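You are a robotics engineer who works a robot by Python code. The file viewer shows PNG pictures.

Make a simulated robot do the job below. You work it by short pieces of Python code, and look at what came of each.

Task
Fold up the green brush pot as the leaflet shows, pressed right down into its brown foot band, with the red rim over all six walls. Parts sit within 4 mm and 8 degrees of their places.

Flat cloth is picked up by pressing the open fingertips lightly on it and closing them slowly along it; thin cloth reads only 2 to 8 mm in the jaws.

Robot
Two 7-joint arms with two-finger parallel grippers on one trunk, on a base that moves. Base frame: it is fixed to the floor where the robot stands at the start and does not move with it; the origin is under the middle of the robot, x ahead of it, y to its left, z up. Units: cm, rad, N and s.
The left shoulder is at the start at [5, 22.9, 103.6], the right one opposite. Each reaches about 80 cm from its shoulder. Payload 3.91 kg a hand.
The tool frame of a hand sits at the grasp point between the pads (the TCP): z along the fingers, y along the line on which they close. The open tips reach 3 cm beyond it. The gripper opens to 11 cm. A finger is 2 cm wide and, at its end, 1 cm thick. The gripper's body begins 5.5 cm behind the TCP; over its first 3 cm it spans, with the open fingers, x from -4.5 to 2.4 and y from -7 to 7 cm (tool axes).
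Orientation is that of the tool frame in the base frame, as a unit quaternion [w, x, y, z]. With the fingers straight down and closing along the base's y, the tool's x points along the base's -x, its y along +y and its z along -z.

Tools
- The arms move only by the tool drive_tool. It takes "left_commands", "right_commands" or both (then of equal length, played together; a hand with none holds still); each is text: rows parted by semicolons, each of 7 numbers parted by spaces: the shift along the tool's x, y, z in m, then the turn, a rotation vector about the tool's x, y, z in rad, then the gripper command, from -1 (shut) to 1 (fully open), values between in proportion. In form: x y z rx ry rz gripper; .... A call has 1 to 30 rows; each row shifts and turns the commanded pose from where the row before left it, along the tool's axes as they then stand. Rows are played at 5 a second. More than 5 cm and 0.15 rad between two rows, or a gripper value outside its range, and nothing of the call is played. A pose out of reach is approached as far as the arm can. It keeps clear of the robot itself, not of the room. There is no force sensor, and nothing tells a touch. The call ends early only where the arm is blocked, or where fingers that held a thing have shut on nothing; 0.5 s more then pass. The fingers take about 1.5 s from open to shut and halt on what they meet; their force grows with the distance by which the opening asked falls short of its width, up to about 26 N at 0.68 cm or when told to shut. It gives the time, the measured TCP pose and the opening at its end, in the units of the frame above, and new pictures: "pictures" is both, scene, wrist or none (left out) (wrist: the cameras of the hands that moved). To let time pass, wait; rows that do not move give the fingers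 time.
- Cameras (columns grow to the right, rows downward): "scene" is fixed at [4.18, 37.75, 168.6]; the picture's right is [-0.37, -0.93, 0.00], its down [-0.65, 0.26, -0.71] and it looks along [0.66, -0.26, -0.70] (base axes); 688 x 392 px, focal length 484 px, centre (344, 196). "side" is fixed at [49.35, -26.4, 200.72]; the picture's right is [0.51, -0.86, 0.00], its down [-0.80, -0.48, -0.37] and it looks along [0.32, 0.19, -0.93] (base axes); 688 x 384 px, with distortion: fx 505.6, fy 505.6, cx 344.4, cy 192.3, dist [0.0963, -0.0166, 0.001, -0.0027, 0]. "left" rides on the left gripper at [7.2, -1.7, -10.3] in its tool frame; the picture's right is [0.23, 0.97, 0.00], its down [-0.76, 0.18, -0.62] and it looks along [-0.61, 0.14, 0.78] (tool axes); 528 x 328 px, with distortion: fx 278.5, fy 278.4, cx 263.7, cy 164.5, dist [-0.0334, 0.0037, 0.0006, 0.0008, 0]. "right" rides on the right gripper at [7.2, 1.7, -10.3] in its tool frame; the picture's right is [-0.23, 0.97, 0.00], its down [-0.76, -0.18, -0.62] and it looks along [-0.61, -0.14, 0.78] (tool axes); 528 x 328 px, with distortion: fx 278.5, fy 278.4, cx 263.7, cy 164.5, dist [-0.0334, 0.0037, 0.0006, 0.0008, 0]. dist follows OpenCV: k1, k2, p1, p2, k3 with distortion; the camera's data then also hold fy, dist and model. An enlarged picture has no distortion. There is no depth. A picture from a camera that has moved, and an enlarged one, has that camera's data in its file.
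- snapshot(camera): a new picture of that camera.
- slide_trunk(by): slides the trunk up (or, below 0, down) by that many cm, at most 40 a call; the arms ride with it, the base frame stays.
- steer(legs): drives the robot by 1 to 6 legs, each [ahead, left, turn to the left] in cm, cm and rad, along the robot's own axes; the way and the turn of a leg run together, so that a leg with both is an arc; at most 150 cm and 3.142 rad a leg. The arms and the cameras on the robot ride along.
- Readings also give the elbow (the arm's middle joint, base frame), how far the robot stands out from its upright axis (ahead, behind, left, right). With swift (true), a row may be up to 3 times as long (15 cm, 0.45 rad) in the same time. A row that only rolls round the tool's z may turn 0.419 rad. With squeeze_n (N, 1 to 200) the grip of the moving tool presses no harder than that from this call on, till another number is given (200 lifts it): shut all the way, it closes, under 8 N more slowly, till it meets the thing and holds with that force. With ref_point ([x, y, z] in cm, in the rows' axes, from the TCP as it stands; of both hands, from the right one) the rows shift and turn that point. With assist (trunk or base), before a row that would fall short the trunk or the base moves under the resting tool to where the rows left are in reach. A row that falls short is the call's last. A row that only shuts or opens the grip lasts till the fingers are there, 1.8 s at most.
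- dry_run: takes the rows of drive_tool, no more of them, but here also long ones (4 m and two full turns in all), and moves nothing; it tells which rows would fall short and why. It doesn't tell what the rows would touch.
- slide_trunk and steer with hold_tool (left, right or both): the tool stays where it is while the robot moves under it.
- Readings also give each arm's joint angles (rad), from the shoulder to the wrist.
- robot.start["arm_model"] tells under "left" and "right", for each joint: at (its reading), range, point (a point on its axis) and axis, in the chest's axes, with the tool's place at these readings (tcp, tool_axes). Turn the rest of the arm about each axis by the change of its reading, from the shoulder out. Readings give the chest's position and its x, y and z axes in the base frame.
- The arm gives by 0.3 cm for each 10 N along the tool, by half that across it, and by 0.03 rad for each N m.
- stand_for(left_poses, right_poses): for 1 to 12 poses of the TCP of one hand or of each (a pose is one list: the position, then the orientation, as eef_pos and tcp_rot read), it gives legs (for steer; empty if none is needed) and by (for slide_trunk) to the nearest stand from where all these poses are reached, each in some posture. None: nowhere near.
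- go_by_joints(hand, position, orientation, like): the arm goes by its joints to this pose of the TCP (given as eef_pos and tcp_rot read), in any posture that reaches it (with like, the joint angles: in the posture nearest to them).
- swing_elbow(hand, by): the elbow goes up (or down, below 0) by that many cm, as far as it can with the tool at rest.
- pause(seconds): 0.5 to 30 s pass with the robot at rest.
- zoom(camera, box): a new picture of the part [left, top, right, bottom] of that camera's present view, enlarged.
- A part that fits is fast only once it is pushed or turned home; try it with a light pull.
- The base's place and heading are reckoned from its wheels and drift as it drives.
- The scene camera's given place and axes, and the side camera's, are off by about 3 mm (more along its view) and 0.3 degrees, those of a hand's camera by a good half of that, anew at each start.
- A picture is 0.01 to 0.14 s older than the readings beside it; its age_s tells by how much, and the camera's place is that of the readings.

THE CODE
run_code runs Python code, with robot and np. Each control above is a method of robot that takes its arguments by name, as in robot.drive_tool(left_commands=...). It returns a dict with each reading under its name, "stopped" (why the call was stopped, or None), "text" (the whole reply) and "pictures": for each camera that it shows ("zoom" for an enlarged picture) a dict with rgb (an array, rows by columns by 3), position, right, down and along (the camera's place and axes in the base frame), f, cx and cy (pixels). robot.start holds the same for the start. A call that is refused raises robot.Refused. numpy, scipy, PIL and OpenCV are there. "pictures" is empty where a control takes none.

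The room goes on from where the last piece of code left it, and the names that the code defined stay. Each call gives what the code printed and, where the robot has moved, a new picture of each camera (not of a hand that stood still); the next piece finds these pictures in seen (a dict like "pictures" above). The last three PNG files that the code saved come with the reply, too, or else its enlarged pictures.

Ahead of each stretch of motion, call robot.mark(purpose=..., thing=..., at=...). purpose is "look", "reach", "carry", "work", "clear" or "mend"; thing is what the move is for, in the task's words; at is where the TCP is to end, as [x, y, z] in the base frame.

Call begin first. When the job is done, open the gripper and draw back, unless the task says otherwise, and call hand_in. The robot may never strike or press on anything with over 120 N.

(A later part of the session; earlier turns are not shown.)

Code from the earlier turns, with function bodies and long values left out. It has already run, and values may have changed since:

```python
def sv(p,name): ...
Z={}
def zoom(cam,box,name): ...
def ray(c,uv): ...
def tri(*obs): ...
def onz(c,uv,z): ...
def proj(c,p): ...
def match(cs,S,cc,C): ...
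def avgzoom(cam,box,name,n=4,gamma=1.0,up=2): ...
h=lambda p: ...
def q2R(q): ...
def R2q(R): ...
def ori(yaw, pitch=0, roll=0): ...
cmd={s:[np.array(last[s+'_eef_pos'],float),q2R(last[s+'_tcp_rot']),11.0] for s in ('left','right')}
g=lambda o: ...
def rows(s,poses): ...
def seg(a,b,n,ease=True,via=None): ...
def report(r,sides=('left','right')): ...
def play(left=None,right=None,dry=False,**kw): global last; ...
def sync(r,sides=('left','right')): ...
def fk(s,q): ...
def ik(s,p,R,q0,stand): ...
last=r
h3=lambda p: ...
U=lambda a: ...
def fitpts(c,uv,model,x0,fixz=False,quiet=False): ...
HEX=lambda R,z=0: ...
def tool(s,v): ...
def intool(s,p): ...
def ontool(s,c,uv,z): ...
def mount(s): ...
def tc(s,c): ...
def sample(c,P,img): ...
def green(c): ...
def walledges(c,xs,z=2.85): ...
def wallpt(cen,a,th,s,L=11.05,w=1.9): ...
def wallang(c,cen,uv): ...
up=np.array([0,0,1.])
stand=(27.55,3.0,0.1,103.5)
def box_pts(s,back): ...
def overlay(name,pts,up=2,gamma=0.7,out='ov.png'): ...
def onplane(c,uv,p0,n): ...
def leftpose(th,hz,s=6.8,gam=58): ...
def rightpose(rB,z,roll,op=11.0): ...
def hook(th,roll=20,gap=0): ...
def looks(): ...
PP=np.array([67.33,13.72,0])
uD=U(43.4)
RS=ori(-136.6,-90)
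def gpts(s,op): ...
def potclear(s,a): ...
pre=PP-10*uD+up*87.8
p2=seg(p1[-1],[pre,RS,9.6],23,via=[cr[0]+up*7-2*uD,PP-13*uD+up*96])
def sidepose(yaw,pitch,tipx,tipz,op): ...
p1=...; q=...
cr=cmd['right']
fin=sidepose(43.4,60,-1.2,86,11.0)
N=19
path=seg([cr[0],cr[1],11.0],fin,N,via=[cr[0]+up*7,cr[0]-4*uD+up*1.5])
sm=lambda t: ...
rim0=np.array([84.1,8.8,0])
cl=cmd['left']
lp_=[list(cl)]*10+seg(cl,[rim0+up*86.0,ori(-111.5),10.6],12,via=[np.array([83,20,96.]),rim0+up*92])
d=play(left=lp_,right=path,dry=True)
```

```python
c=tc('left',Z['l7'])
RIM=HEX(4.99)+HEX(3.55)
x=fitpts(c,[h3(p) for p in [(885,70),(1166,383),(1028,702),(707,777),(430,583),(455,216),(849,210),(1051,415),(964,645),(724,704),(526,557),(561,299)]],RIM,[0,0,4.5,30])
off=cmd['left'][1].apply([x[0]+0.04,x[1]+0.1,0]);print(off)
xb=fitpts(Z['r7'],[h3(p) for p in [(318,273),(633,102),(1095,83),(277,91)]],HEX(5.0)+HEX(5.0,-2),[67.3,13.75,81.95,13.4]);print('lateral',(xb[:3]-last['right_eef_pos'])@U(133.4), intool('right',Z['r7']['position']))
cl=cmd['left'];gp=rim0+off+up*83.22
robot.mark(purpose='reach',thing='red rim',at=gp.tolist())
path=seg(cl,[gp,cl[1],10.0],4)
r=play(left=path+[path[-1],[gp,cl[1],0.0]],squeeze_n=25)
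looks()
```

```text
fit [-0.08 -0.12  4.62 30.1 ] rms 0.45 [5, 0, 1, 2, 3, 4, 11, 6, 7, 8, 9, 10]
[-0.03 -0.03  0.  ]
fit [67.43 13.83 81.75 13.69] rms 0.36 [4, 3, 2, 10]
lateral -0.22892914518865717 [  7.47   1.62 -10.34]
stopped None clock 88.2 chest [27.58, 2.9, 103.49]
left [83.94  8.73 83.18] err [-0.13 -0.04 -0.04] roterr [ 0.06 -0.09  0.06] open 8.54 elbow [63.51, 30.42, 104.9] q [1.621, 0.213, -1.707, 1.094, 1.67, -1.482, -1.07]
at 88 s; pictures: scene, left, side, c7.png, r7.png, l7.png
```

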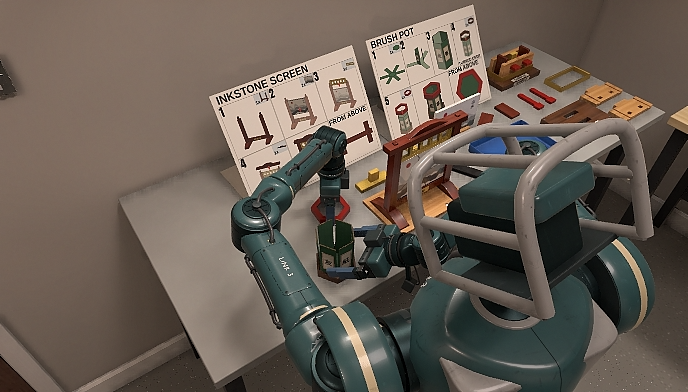

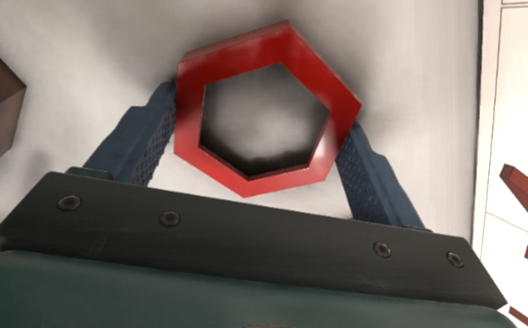

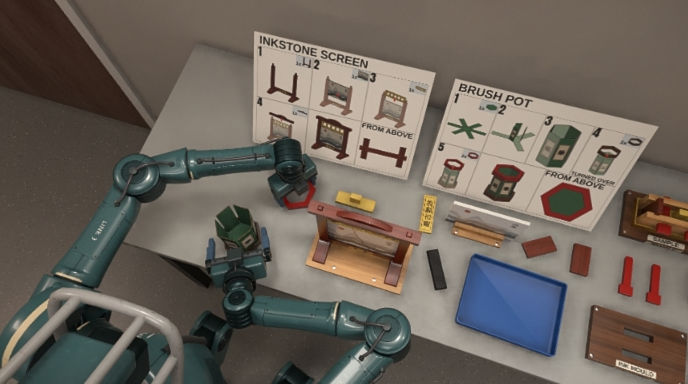

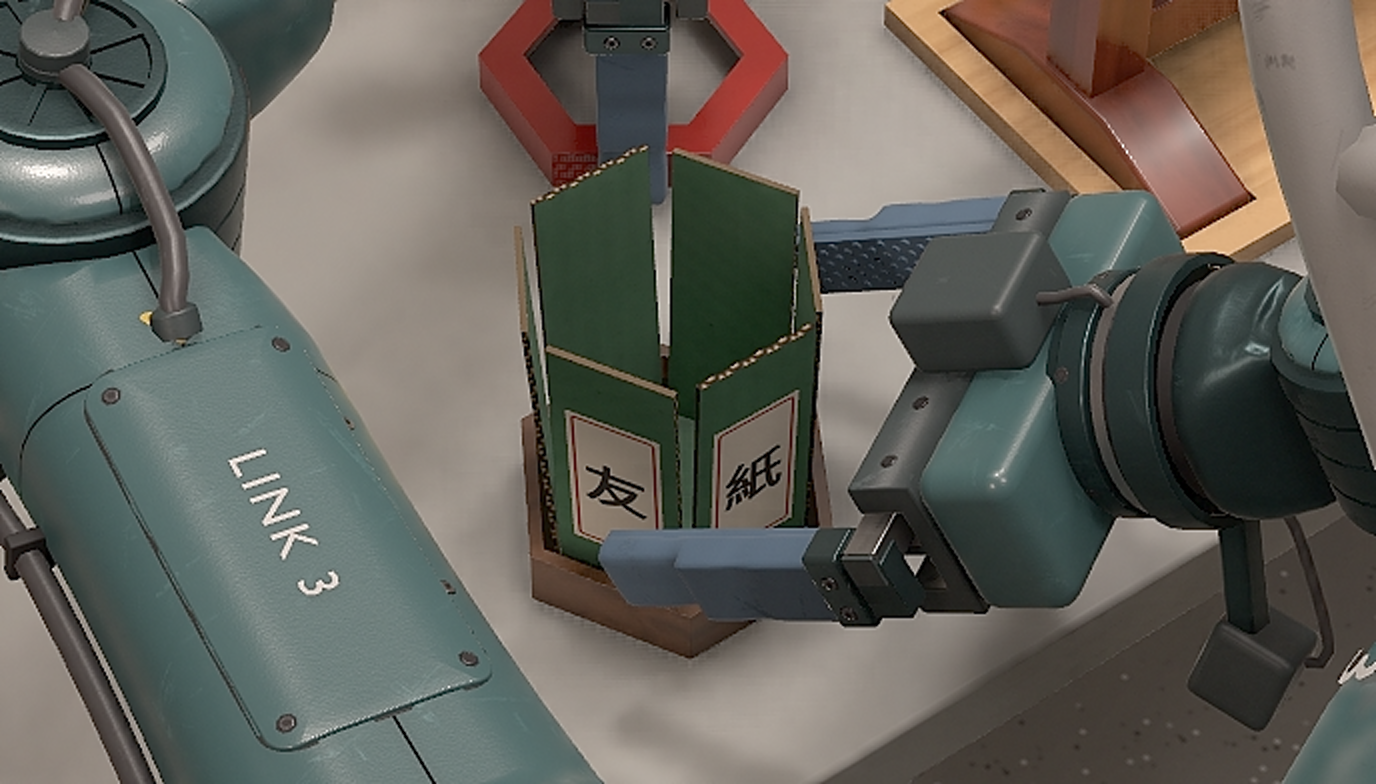

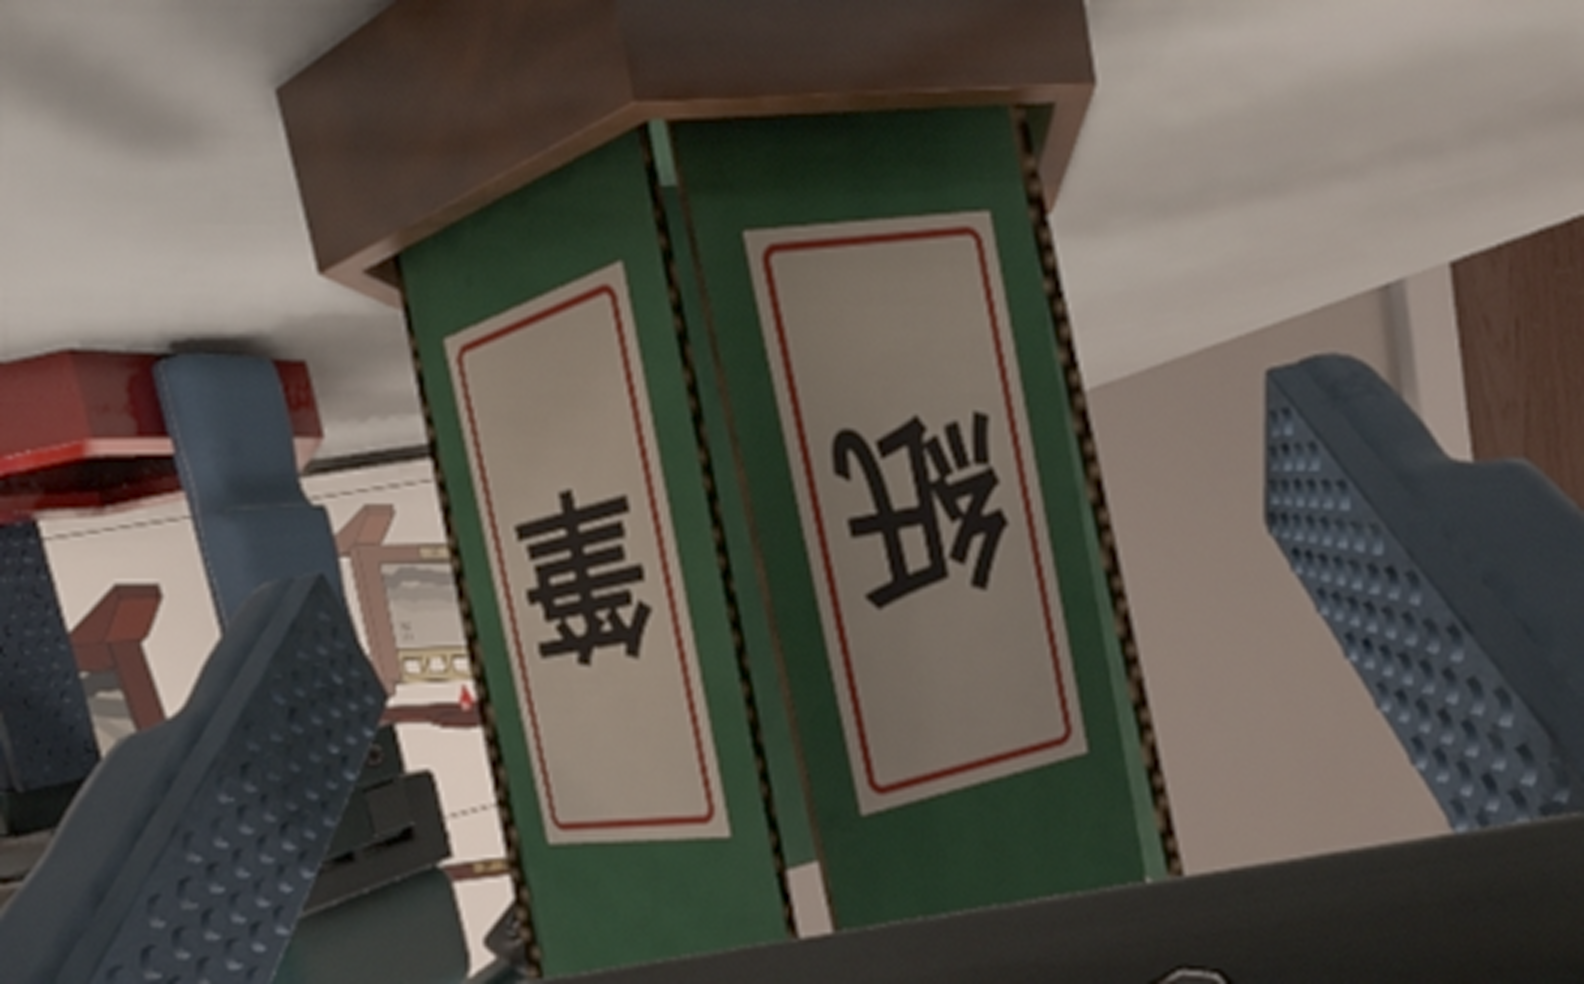

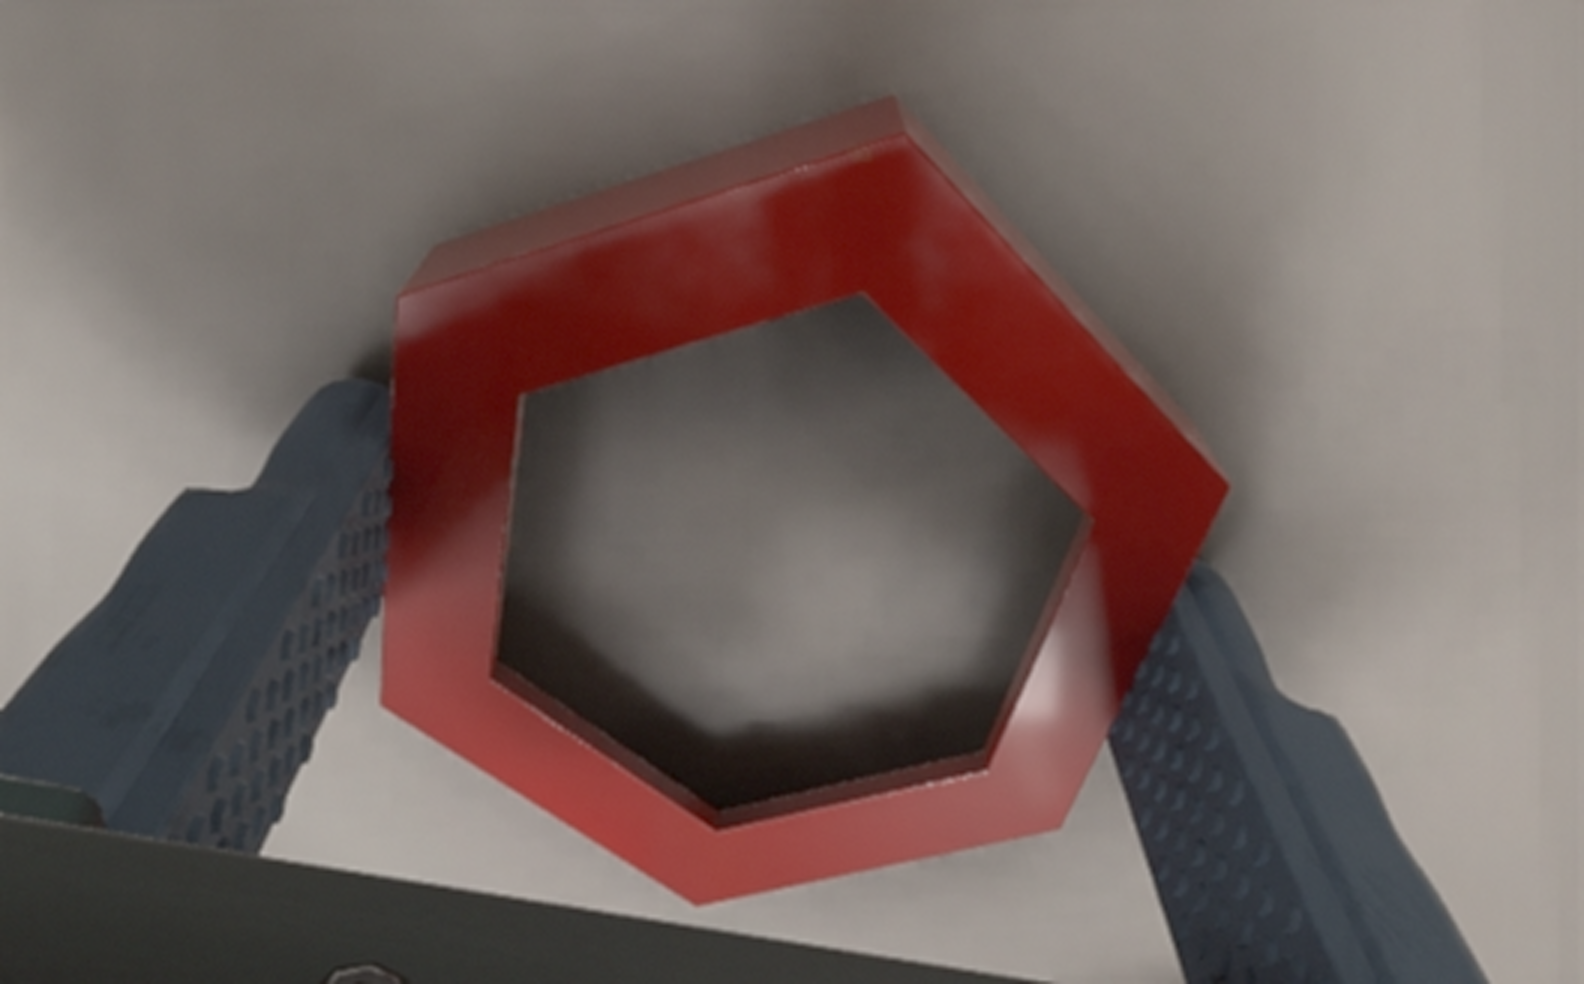

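```python
c=tc('left',Z['l7'])
xr=fitpts(c,[h3(p) for p in [(906,130),(1230,485),(1059,828),(697,906),(380,704),(398,295),(865,291),(1093,520),(988,768),(718,829),(491,679),(520,394)]],RIM,[0,0,1.8,30])
def rimpose(u,z,tilt,lat=0,dyaw=0):
    R=ori(-136.6+dyaw,tilt);return [PL+u*uD+lat*U(133.4)+up*z-R.apply([xr[0]+0.04,0,3.25]),R,0.0]
PL=PP+[0.1,0.08,0]
cl=cmd['left'];cr=cmd['right']
hov=rimpose(0.75,92.3,7)
lp_=seg(cl,hov,16,via=[cl[0]+up*12,cl[0]+[-4,2,17],hov[0]+up*2.5+[2,0,0]])
def rimclear(a):
    P=a[0]+a[1].apply([5.4*U(k)+[0,0,3.25] for k in range(0,360,15)]);dr=np.linalg.norm((P-PP)[:,:2],axis=1)-4.8;dz=P[:,2]-91.1
    return round(float(np.hypot(dr.clip(0),dz.clip(0)).min()),1)
print([rimclear(a) for a in lp_])
rp1=cr[0]-0.2*U(133.4)
rp_=[[rp1,cr[1],o] for o in (8.4,8.4,8.4,8.4,8.4,8.4,8.0,8.0,7.6,7.6,7.25,7.25,6.9)]
d=play(left=lp_,right=rp_,dry=True)
if 'every row' in d['text'] and min(rimclear(a) for a in lp_)>=0.6:
    robot.mark(purpose='carry',thing='red rim',at=rimpose(0,89.95,0)[0].tolist())
    r=play(left=lp_,right=rp_)
def looks():
    avgzoom('scene',[290,195,390,290],'c7',n=2,gamma=0.7);avgzoom('side',[195,180,280,260],'s7',n=2,gamma=0.7);avgzoom('left',[130,0,400,215],'l7',n=2,gamma=0.6,up=3)
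looks()
```

```text
fit [-0.07 -0.1   1.84 30.11] rms 0.34 [5, 0, 1, 2, 3, 4, 11, 6, 7, 8, 9, 10]
[7.3, 7.2, 6.9, 6.3, 5.4, 4.2, 3.2, 3.0, 3.3, 3.3, 3.1, 2.7, 2.2, 1.8, 1.5, 1.4]
every row is in reach
stopped None clock 91.9 chest [27.57, 3.02, 103.67]
left [68.17 14.63 95.63] err [-0.11  0.02  0.11] roterr [-0.13 -0.14 -0.13] open 8.54 elbow [57.91, 43.18, 109.14] q [1.784, 0.658, -1.485, 1.85, 1.906, -1.681, -1.152]
right [64.52 11.29 87.45] err [-0.19  0.32 -0.05] roterr [-0.33 -0.22  0.03] open 6.83 elbow [62.45, -28.18, 101.6] q [1.517, 0.332, -1.787, 2.286, -2.826, 1.192, -1.63]
at 92 s; pictures: scene, right, left, side, c7.png, s7.png, l7.png
```

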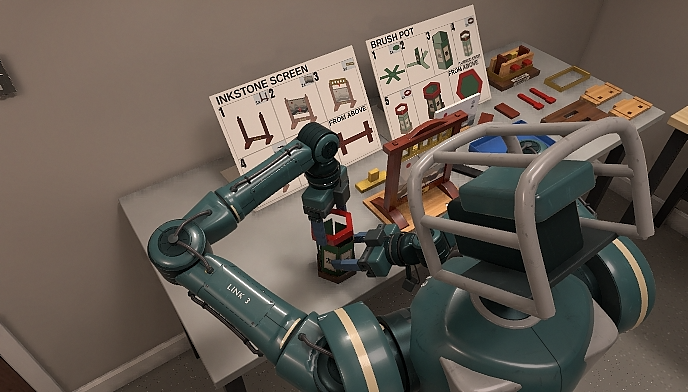

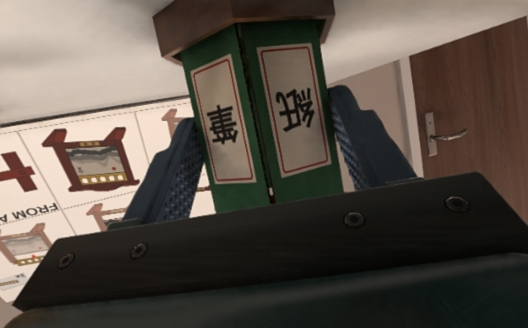

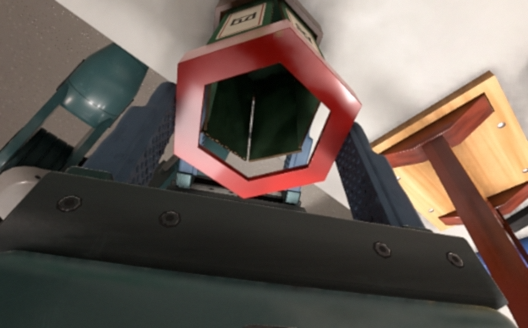

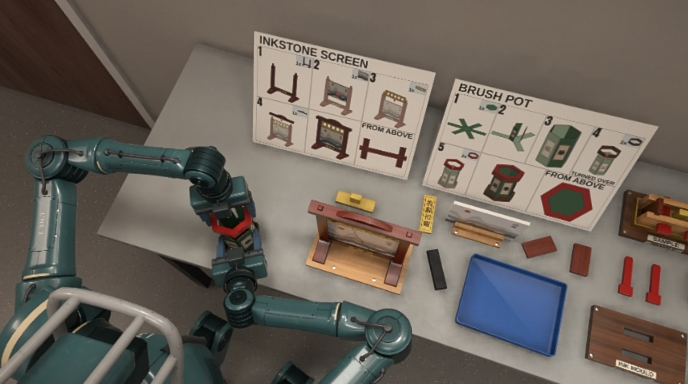

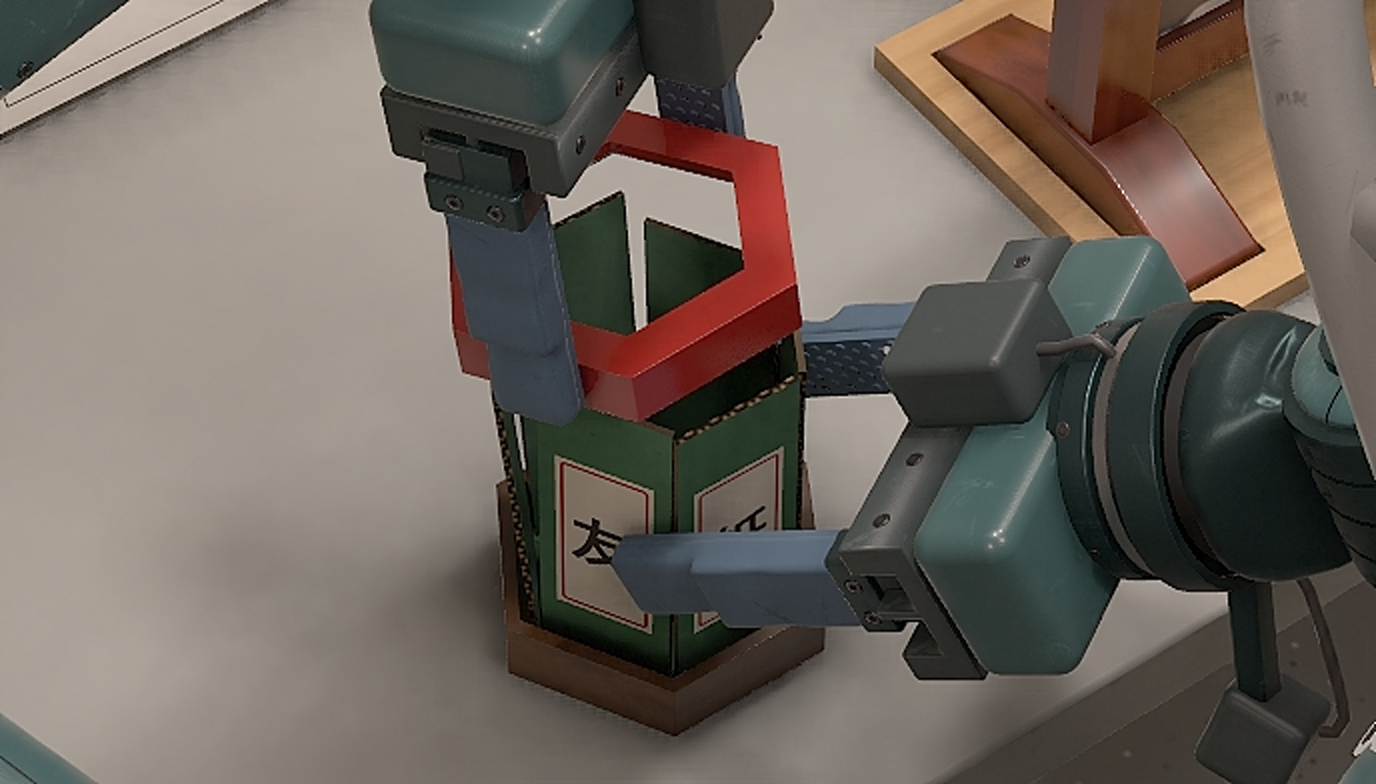

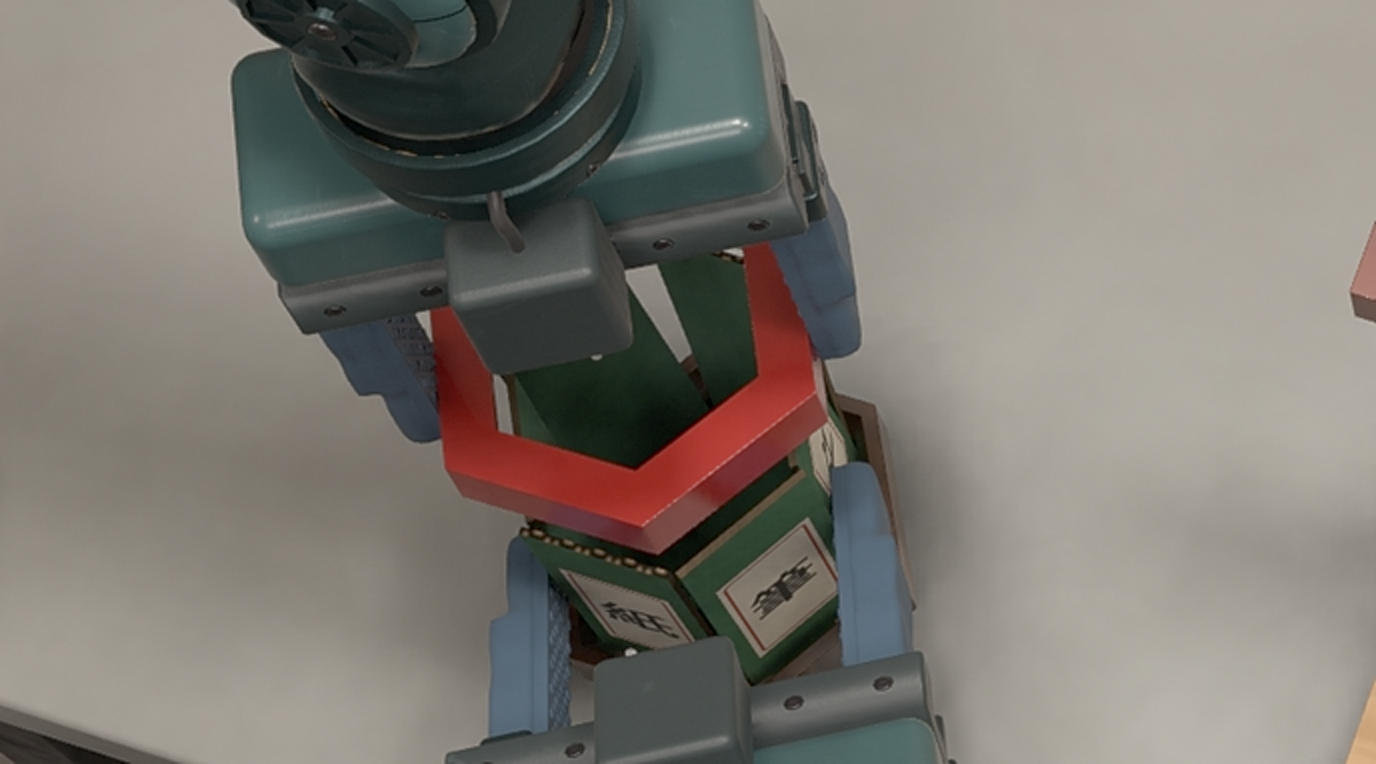

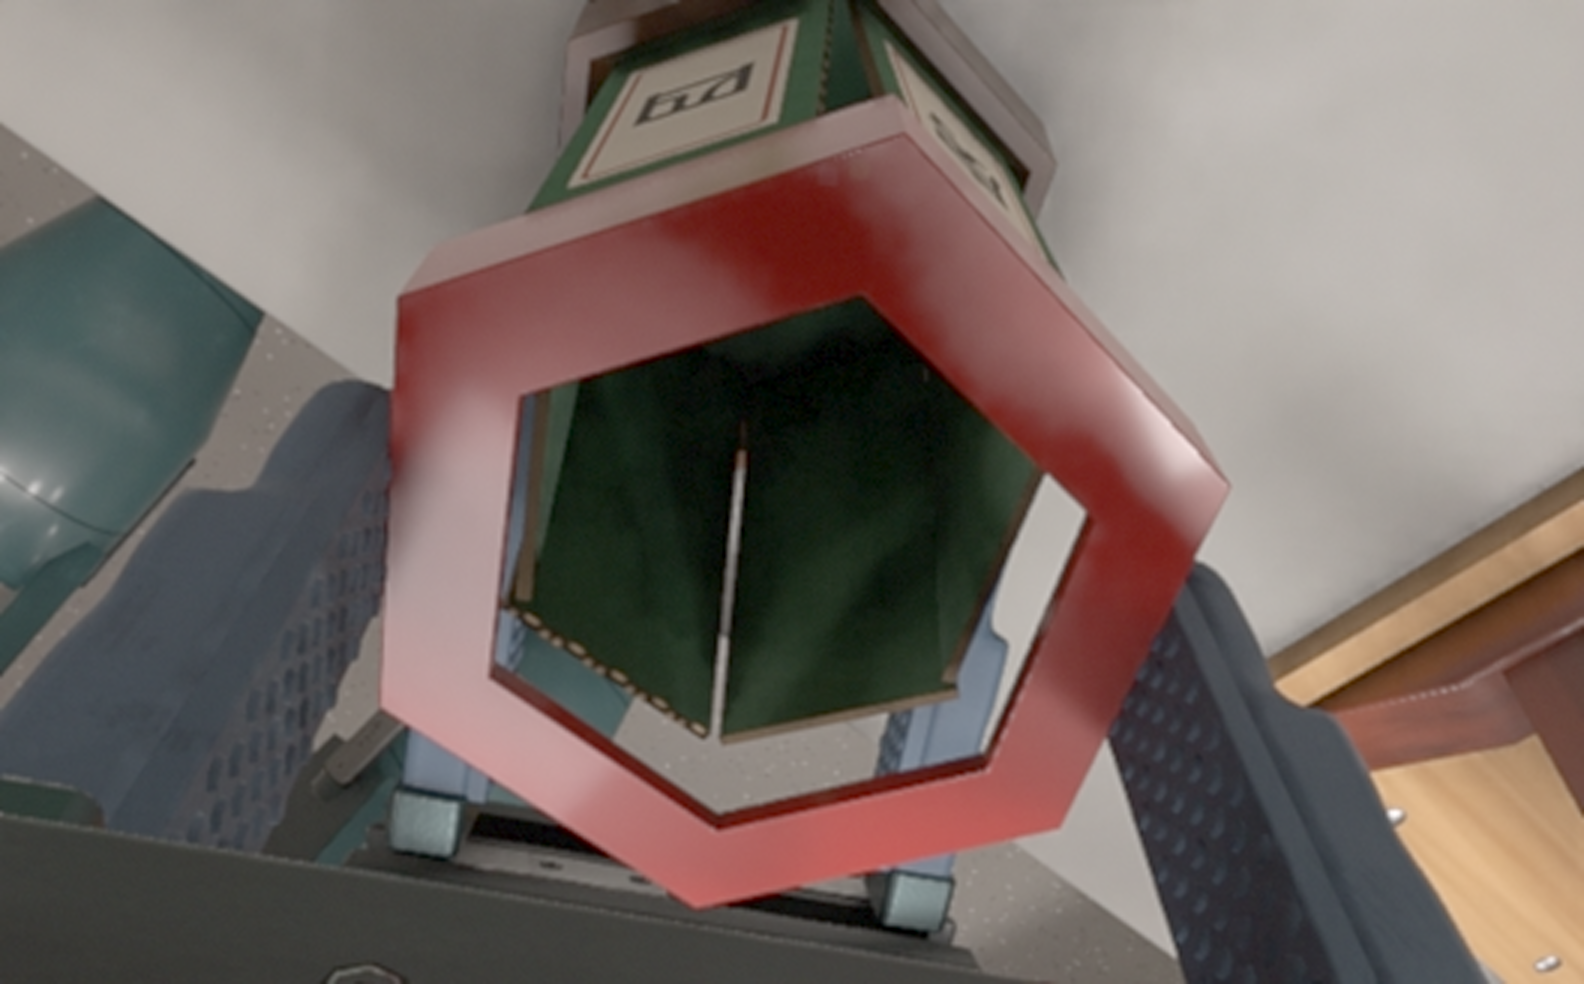

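```python
S_,C_=Z['s7'],Z['c7']
RP=[tri((S_,h(a)),(C_,h(b))) for a,b in [((446,469),(634,378)),((644,527),(797,283)),((816,388),(779,146))]];print(RP)
Ctop=RP[0][0]+RP[2][0]-RP[1][0];zt=cmd['left'][1].apply([0,0,1]);Cm=Ctop+1.5*zt;print('mouth centre',Cm)
WT=[tri((S_,h(a)),(C_,h(b))) for a,b in [((519,533),(679,441)),((668,577),(798,380))]];print(WT)
zt_=np.mean([w[0][2] for w in WT]);print('gap',Cm[2]-zt_)
ul=lambda v:np.array([v@uD,v@U(133.4)])
oS=onz(S_,h((644,527)),RP[1][0][2])-RP[1][0];oC=onz(C_,h((797,283)),RP[1][0][2])-RP[1][0]
for a,cam,o,p in [(193.4,S_,oS,(519,533)),(193.4,S_,oS,(668,577)),(253.4,S_,oS,(681,577)),(253.4,S_,oS,(804,474)),(13.4,C_,oC,(622,190)),(313.4,C_,oC,(648,216)),(133.4,C_,oC,(671,435))]:
    v=onz(cam,h(p),zt_)-o-Cm;print(a,'r from rim centre',(v@U(a)).round(2),'along',(v@U(a+90)).round(2))
print('band centre rel',ul(np.array([68.04,14.21,0])-Cm))
c=tc('left',Z['l7']);Rl=cmd['left'][1];n=Rl.inv().apply(up);m=np.array([xr[0],xr[1],xr[2]+1.5])
for gap in (1.3,1.5):
  print('gap',gap)
  for a,pp in [(193.4,[(506,611),(706,738)]),(253.4,[(722,743),(956,698)]),(133.4,[(536,395),(516,598)]),(313.4,[(1046,475),(955,680)])]:
    V=np.array([Rl.apply(onplane(c,h3(p),m-gap*n,n)-m) for p in pp]);print(a,V@U(a),V@U(a+90))
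```

```text
[(array([63.91, 16.34, 93.46]), [0.1731333239008105, 0.17313332390081906]), (array([65.1 , 11.52, 93.7 ]), [0.1938413231965977, 0.19384132319659578]), (array([69.91, 10.1 , 93.44]), [0.13850384570853852, 0.13850384570851448])]
mouth centre [68.58 14.79 91.72]
[(array([63.94, 15.14, 90.43]), [0.2067512156886343, 0.206751215688636]), (array([64.89, 11.53, 90.21]), [0.18495335278324143, 0.18495335278325725])]
gap 1.3933888825738308
193.4 r from rim centre 4.42 along -1.44
193.4 r from rim centre 4.37 along 2.34
253.4 r from rim centre 4.42 along -2.39
253.4 r from rim centre 4.38 along 1.35
13.4 r from rim centre 3.62 along -2.26
313.4 r from rim centre 3.22 along 0.97
133.4 r from rim centre 3.27 along 2.82
band centre rel [-0.79 -0.05]
gap 1.3
193.4 [4.38 4.31] [-1.34  2.36]
253.4 [4.37 4.4 ] [-2.34  1.38]
133.4 [3.22 3.23] [-0.42  2.85]
313.4 [3.27 3.26] [ 0.86 -2.78]
gap 1.5
193.4 [4.54 4.47] [-1.28  2.48]
253.4 [4.55 4.58] [-2.42  1.35]
133.4 [3.25 3.25] [-0.3   3.02]
313.4 [3.34 3.33] [ 0.75 -2.95]
at 92 s; pictures: none, as the robot has not moved
```

```python
z0=92.3-1.38
robot.mark(purpose='work',thing='red rim',at=rimpose(0,z0-1.1,0)[0].tolist())
path=seg(cmd['left'],rimpose(0.75,z0+0.03,7),5)
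path+=seg(path[-1],rimpose(-0.13,z0+0.0,7),5)
path+=seg(path[-1],rimpose(-0.10,z0-0.45,0),6)
r=play(left=path)
looks()
```

```text
stopped None clock 95.4 chest [27.57, 3.02, 103.63]
left [67.38 13.8  93.65] err [ 0.    0.05 -0.07] roterr [-0.06 -0.15  0.03] open 8.54 elbow [58.23, 42.32, 109.8] q [1.805, 0.621, -1.541, 1.939, 1.805, -1.655, -1.052]
at 95 s; pictures: scene, left, side, c7.png, s7.png, l7.png
```

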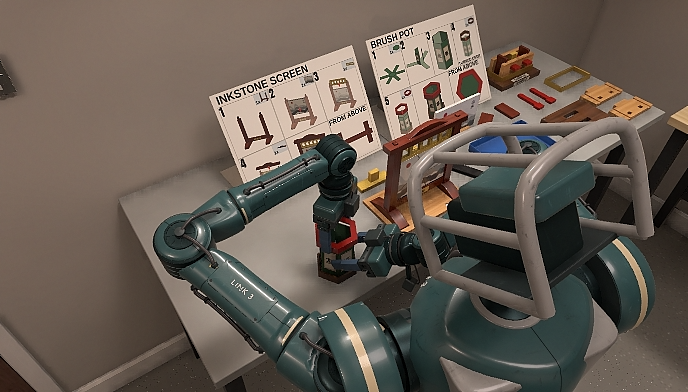

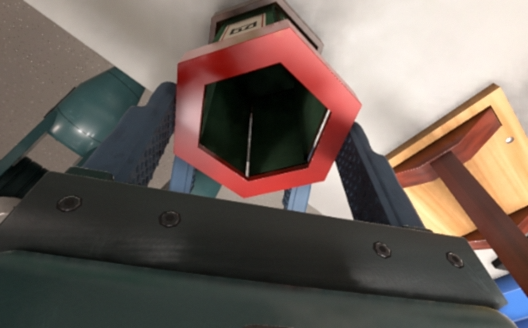

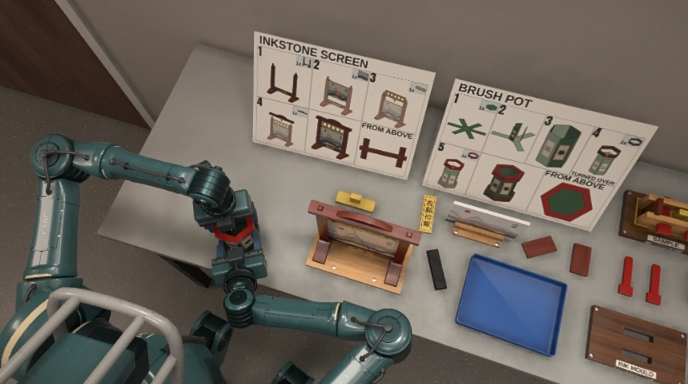

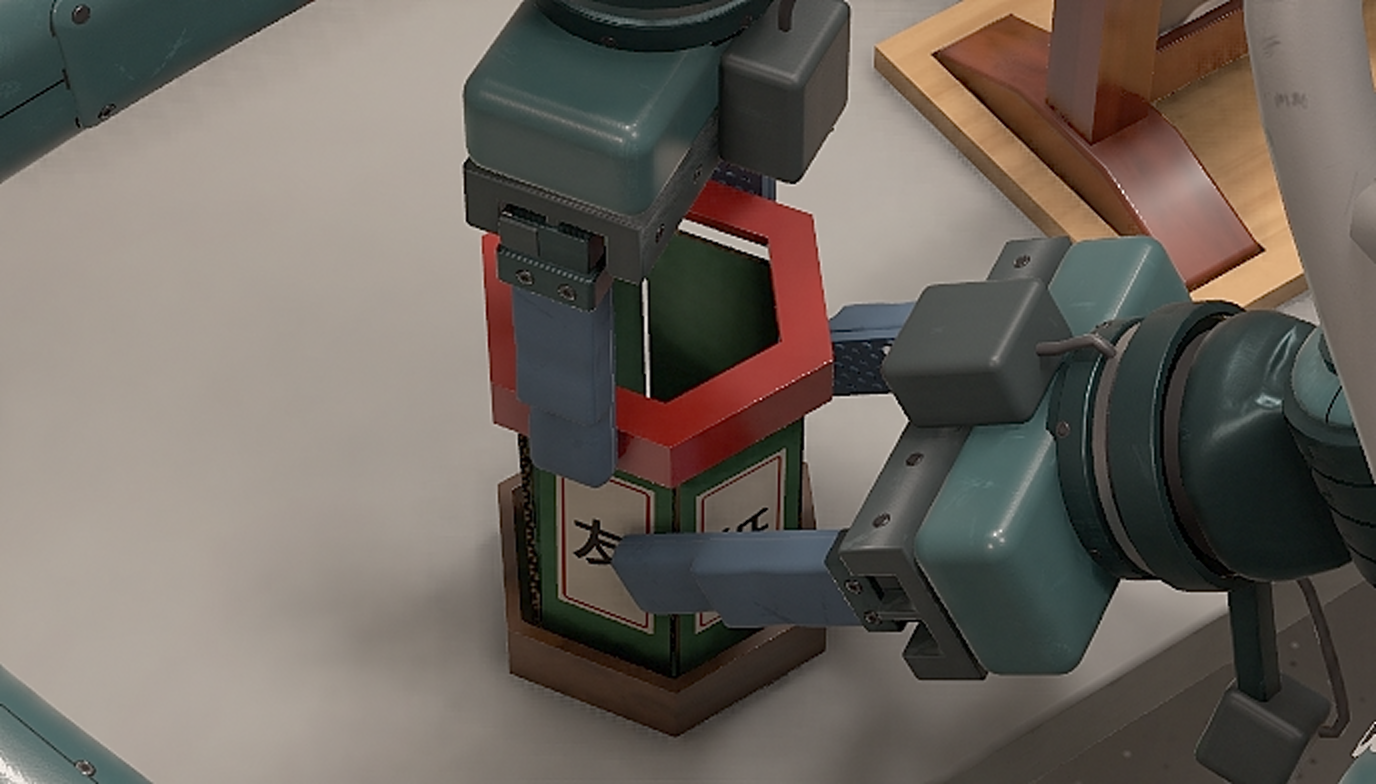

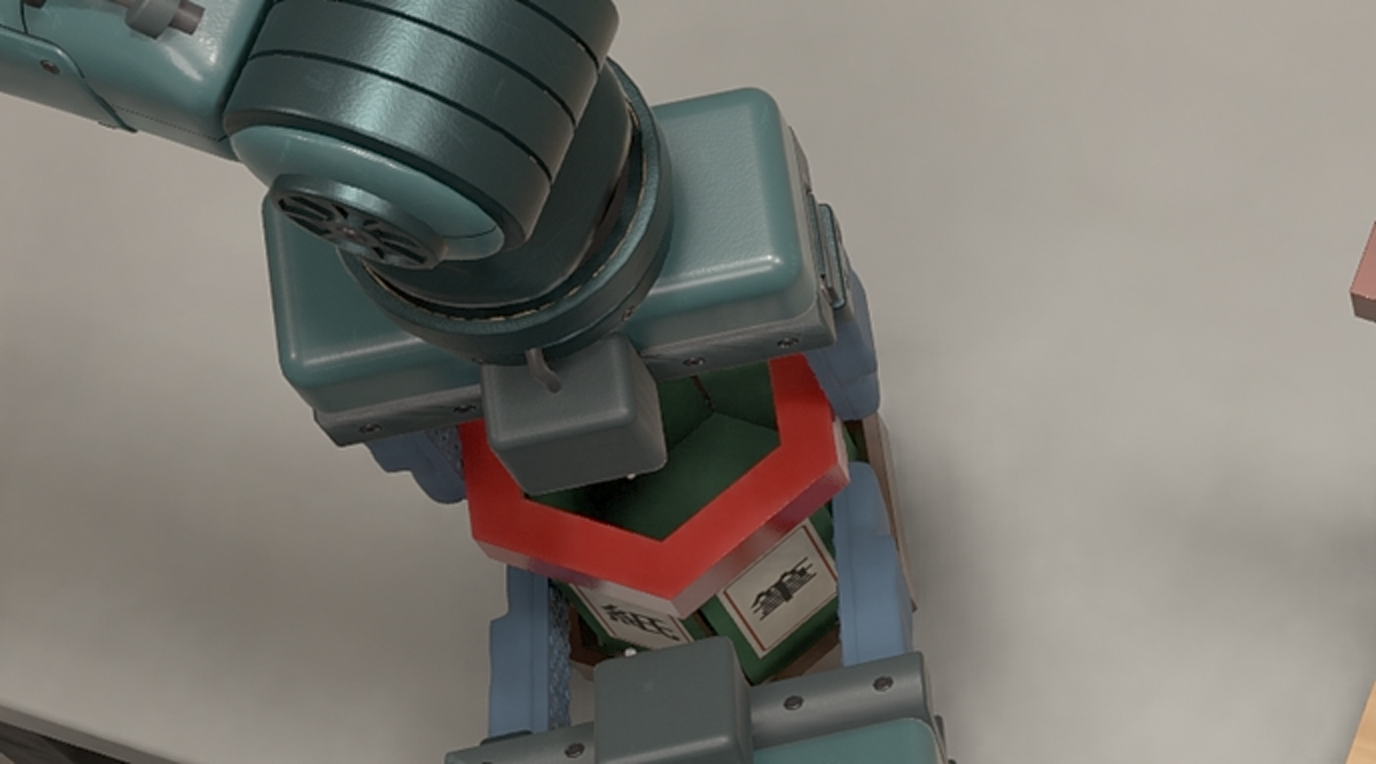

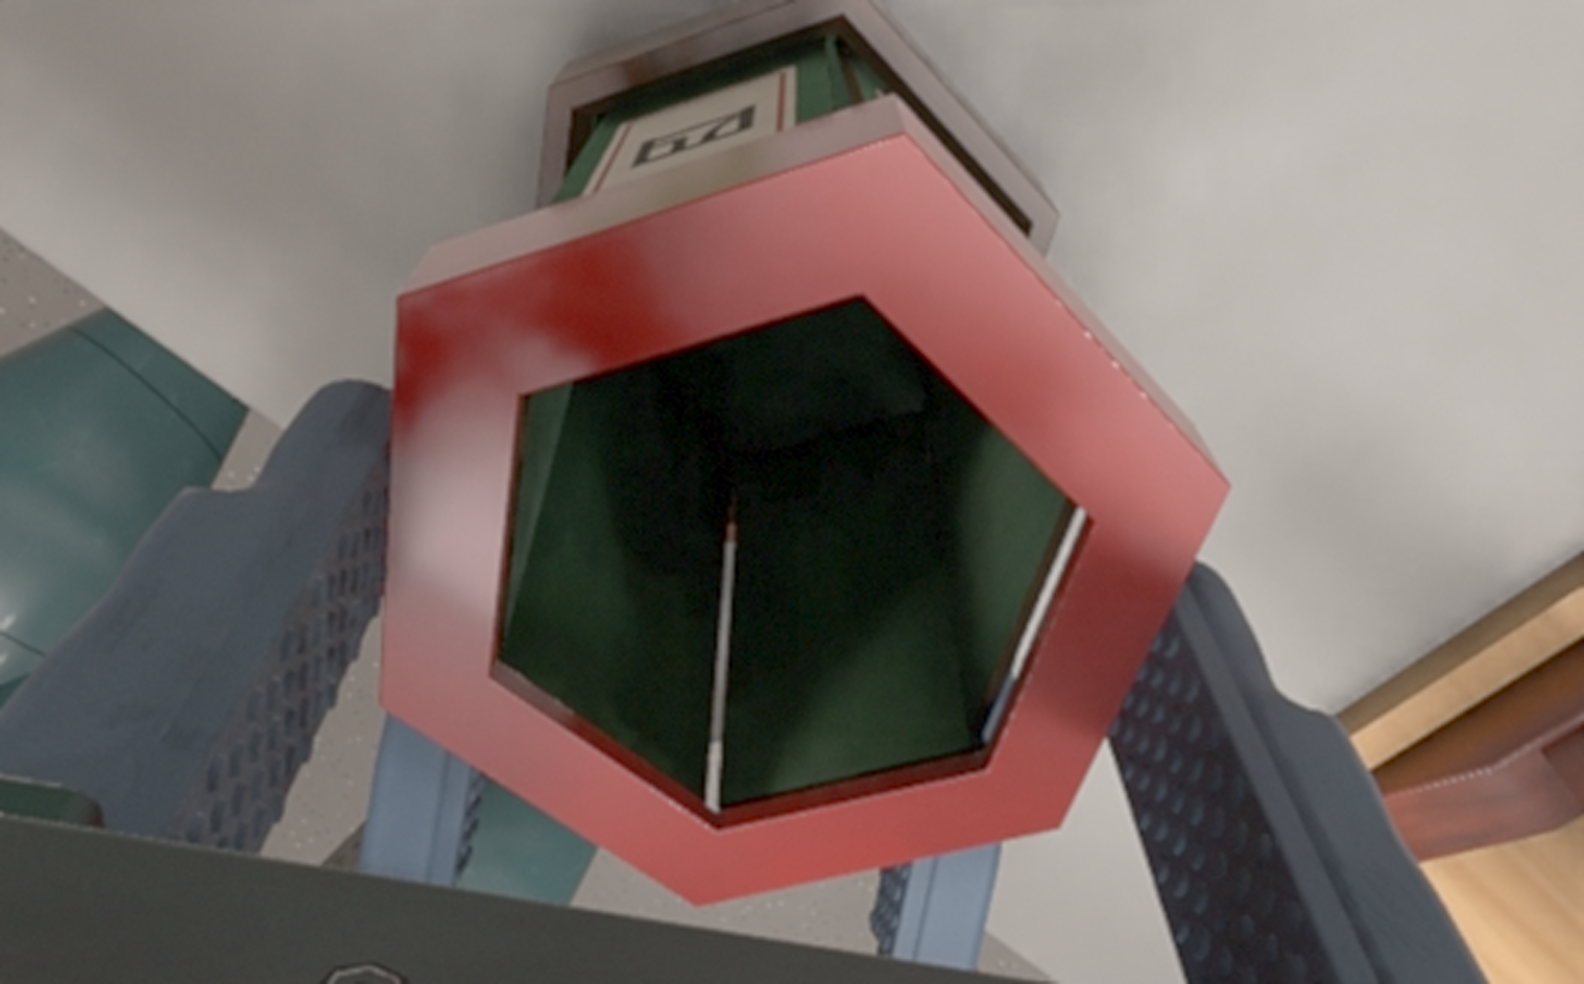

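```python
cr=cmd['right'];cl=cmd['left']
path=[list(cl)]*4+seg(cl,rimpose(-0.05,z0-1.1-0.75,0,lat=-0.03),9)
r=play(left=path,right=[[cr[0],cr[1],9.6]])
looks()
```

```text
stopped None clock 98.7 chest [27.55, 2.92, 103.55]
left [67.26 13.66 93.04] err [-0.18 -0.1   0.72] roterr [ 0.08 -0.21  0.03] open 8.54 elbow [58.59, 42.18, 109.24] q [1.789, 0.621, -1.546, 1.943, 1.789, -1.646, -1.051]
right [64.38 11.2  87.46] err [-0.33  0.23 -0.04] roterr [-0.24 -0.07  0.25] open 9.64 elbow [62.45, -28.18, 101.6] q [1.517, 0.332, -1.787, 2.286, -2.826, 1.192, -1.63]
at 99 s; pictures: scene, right, left, side, c7.png, s7.png, l7.png
```

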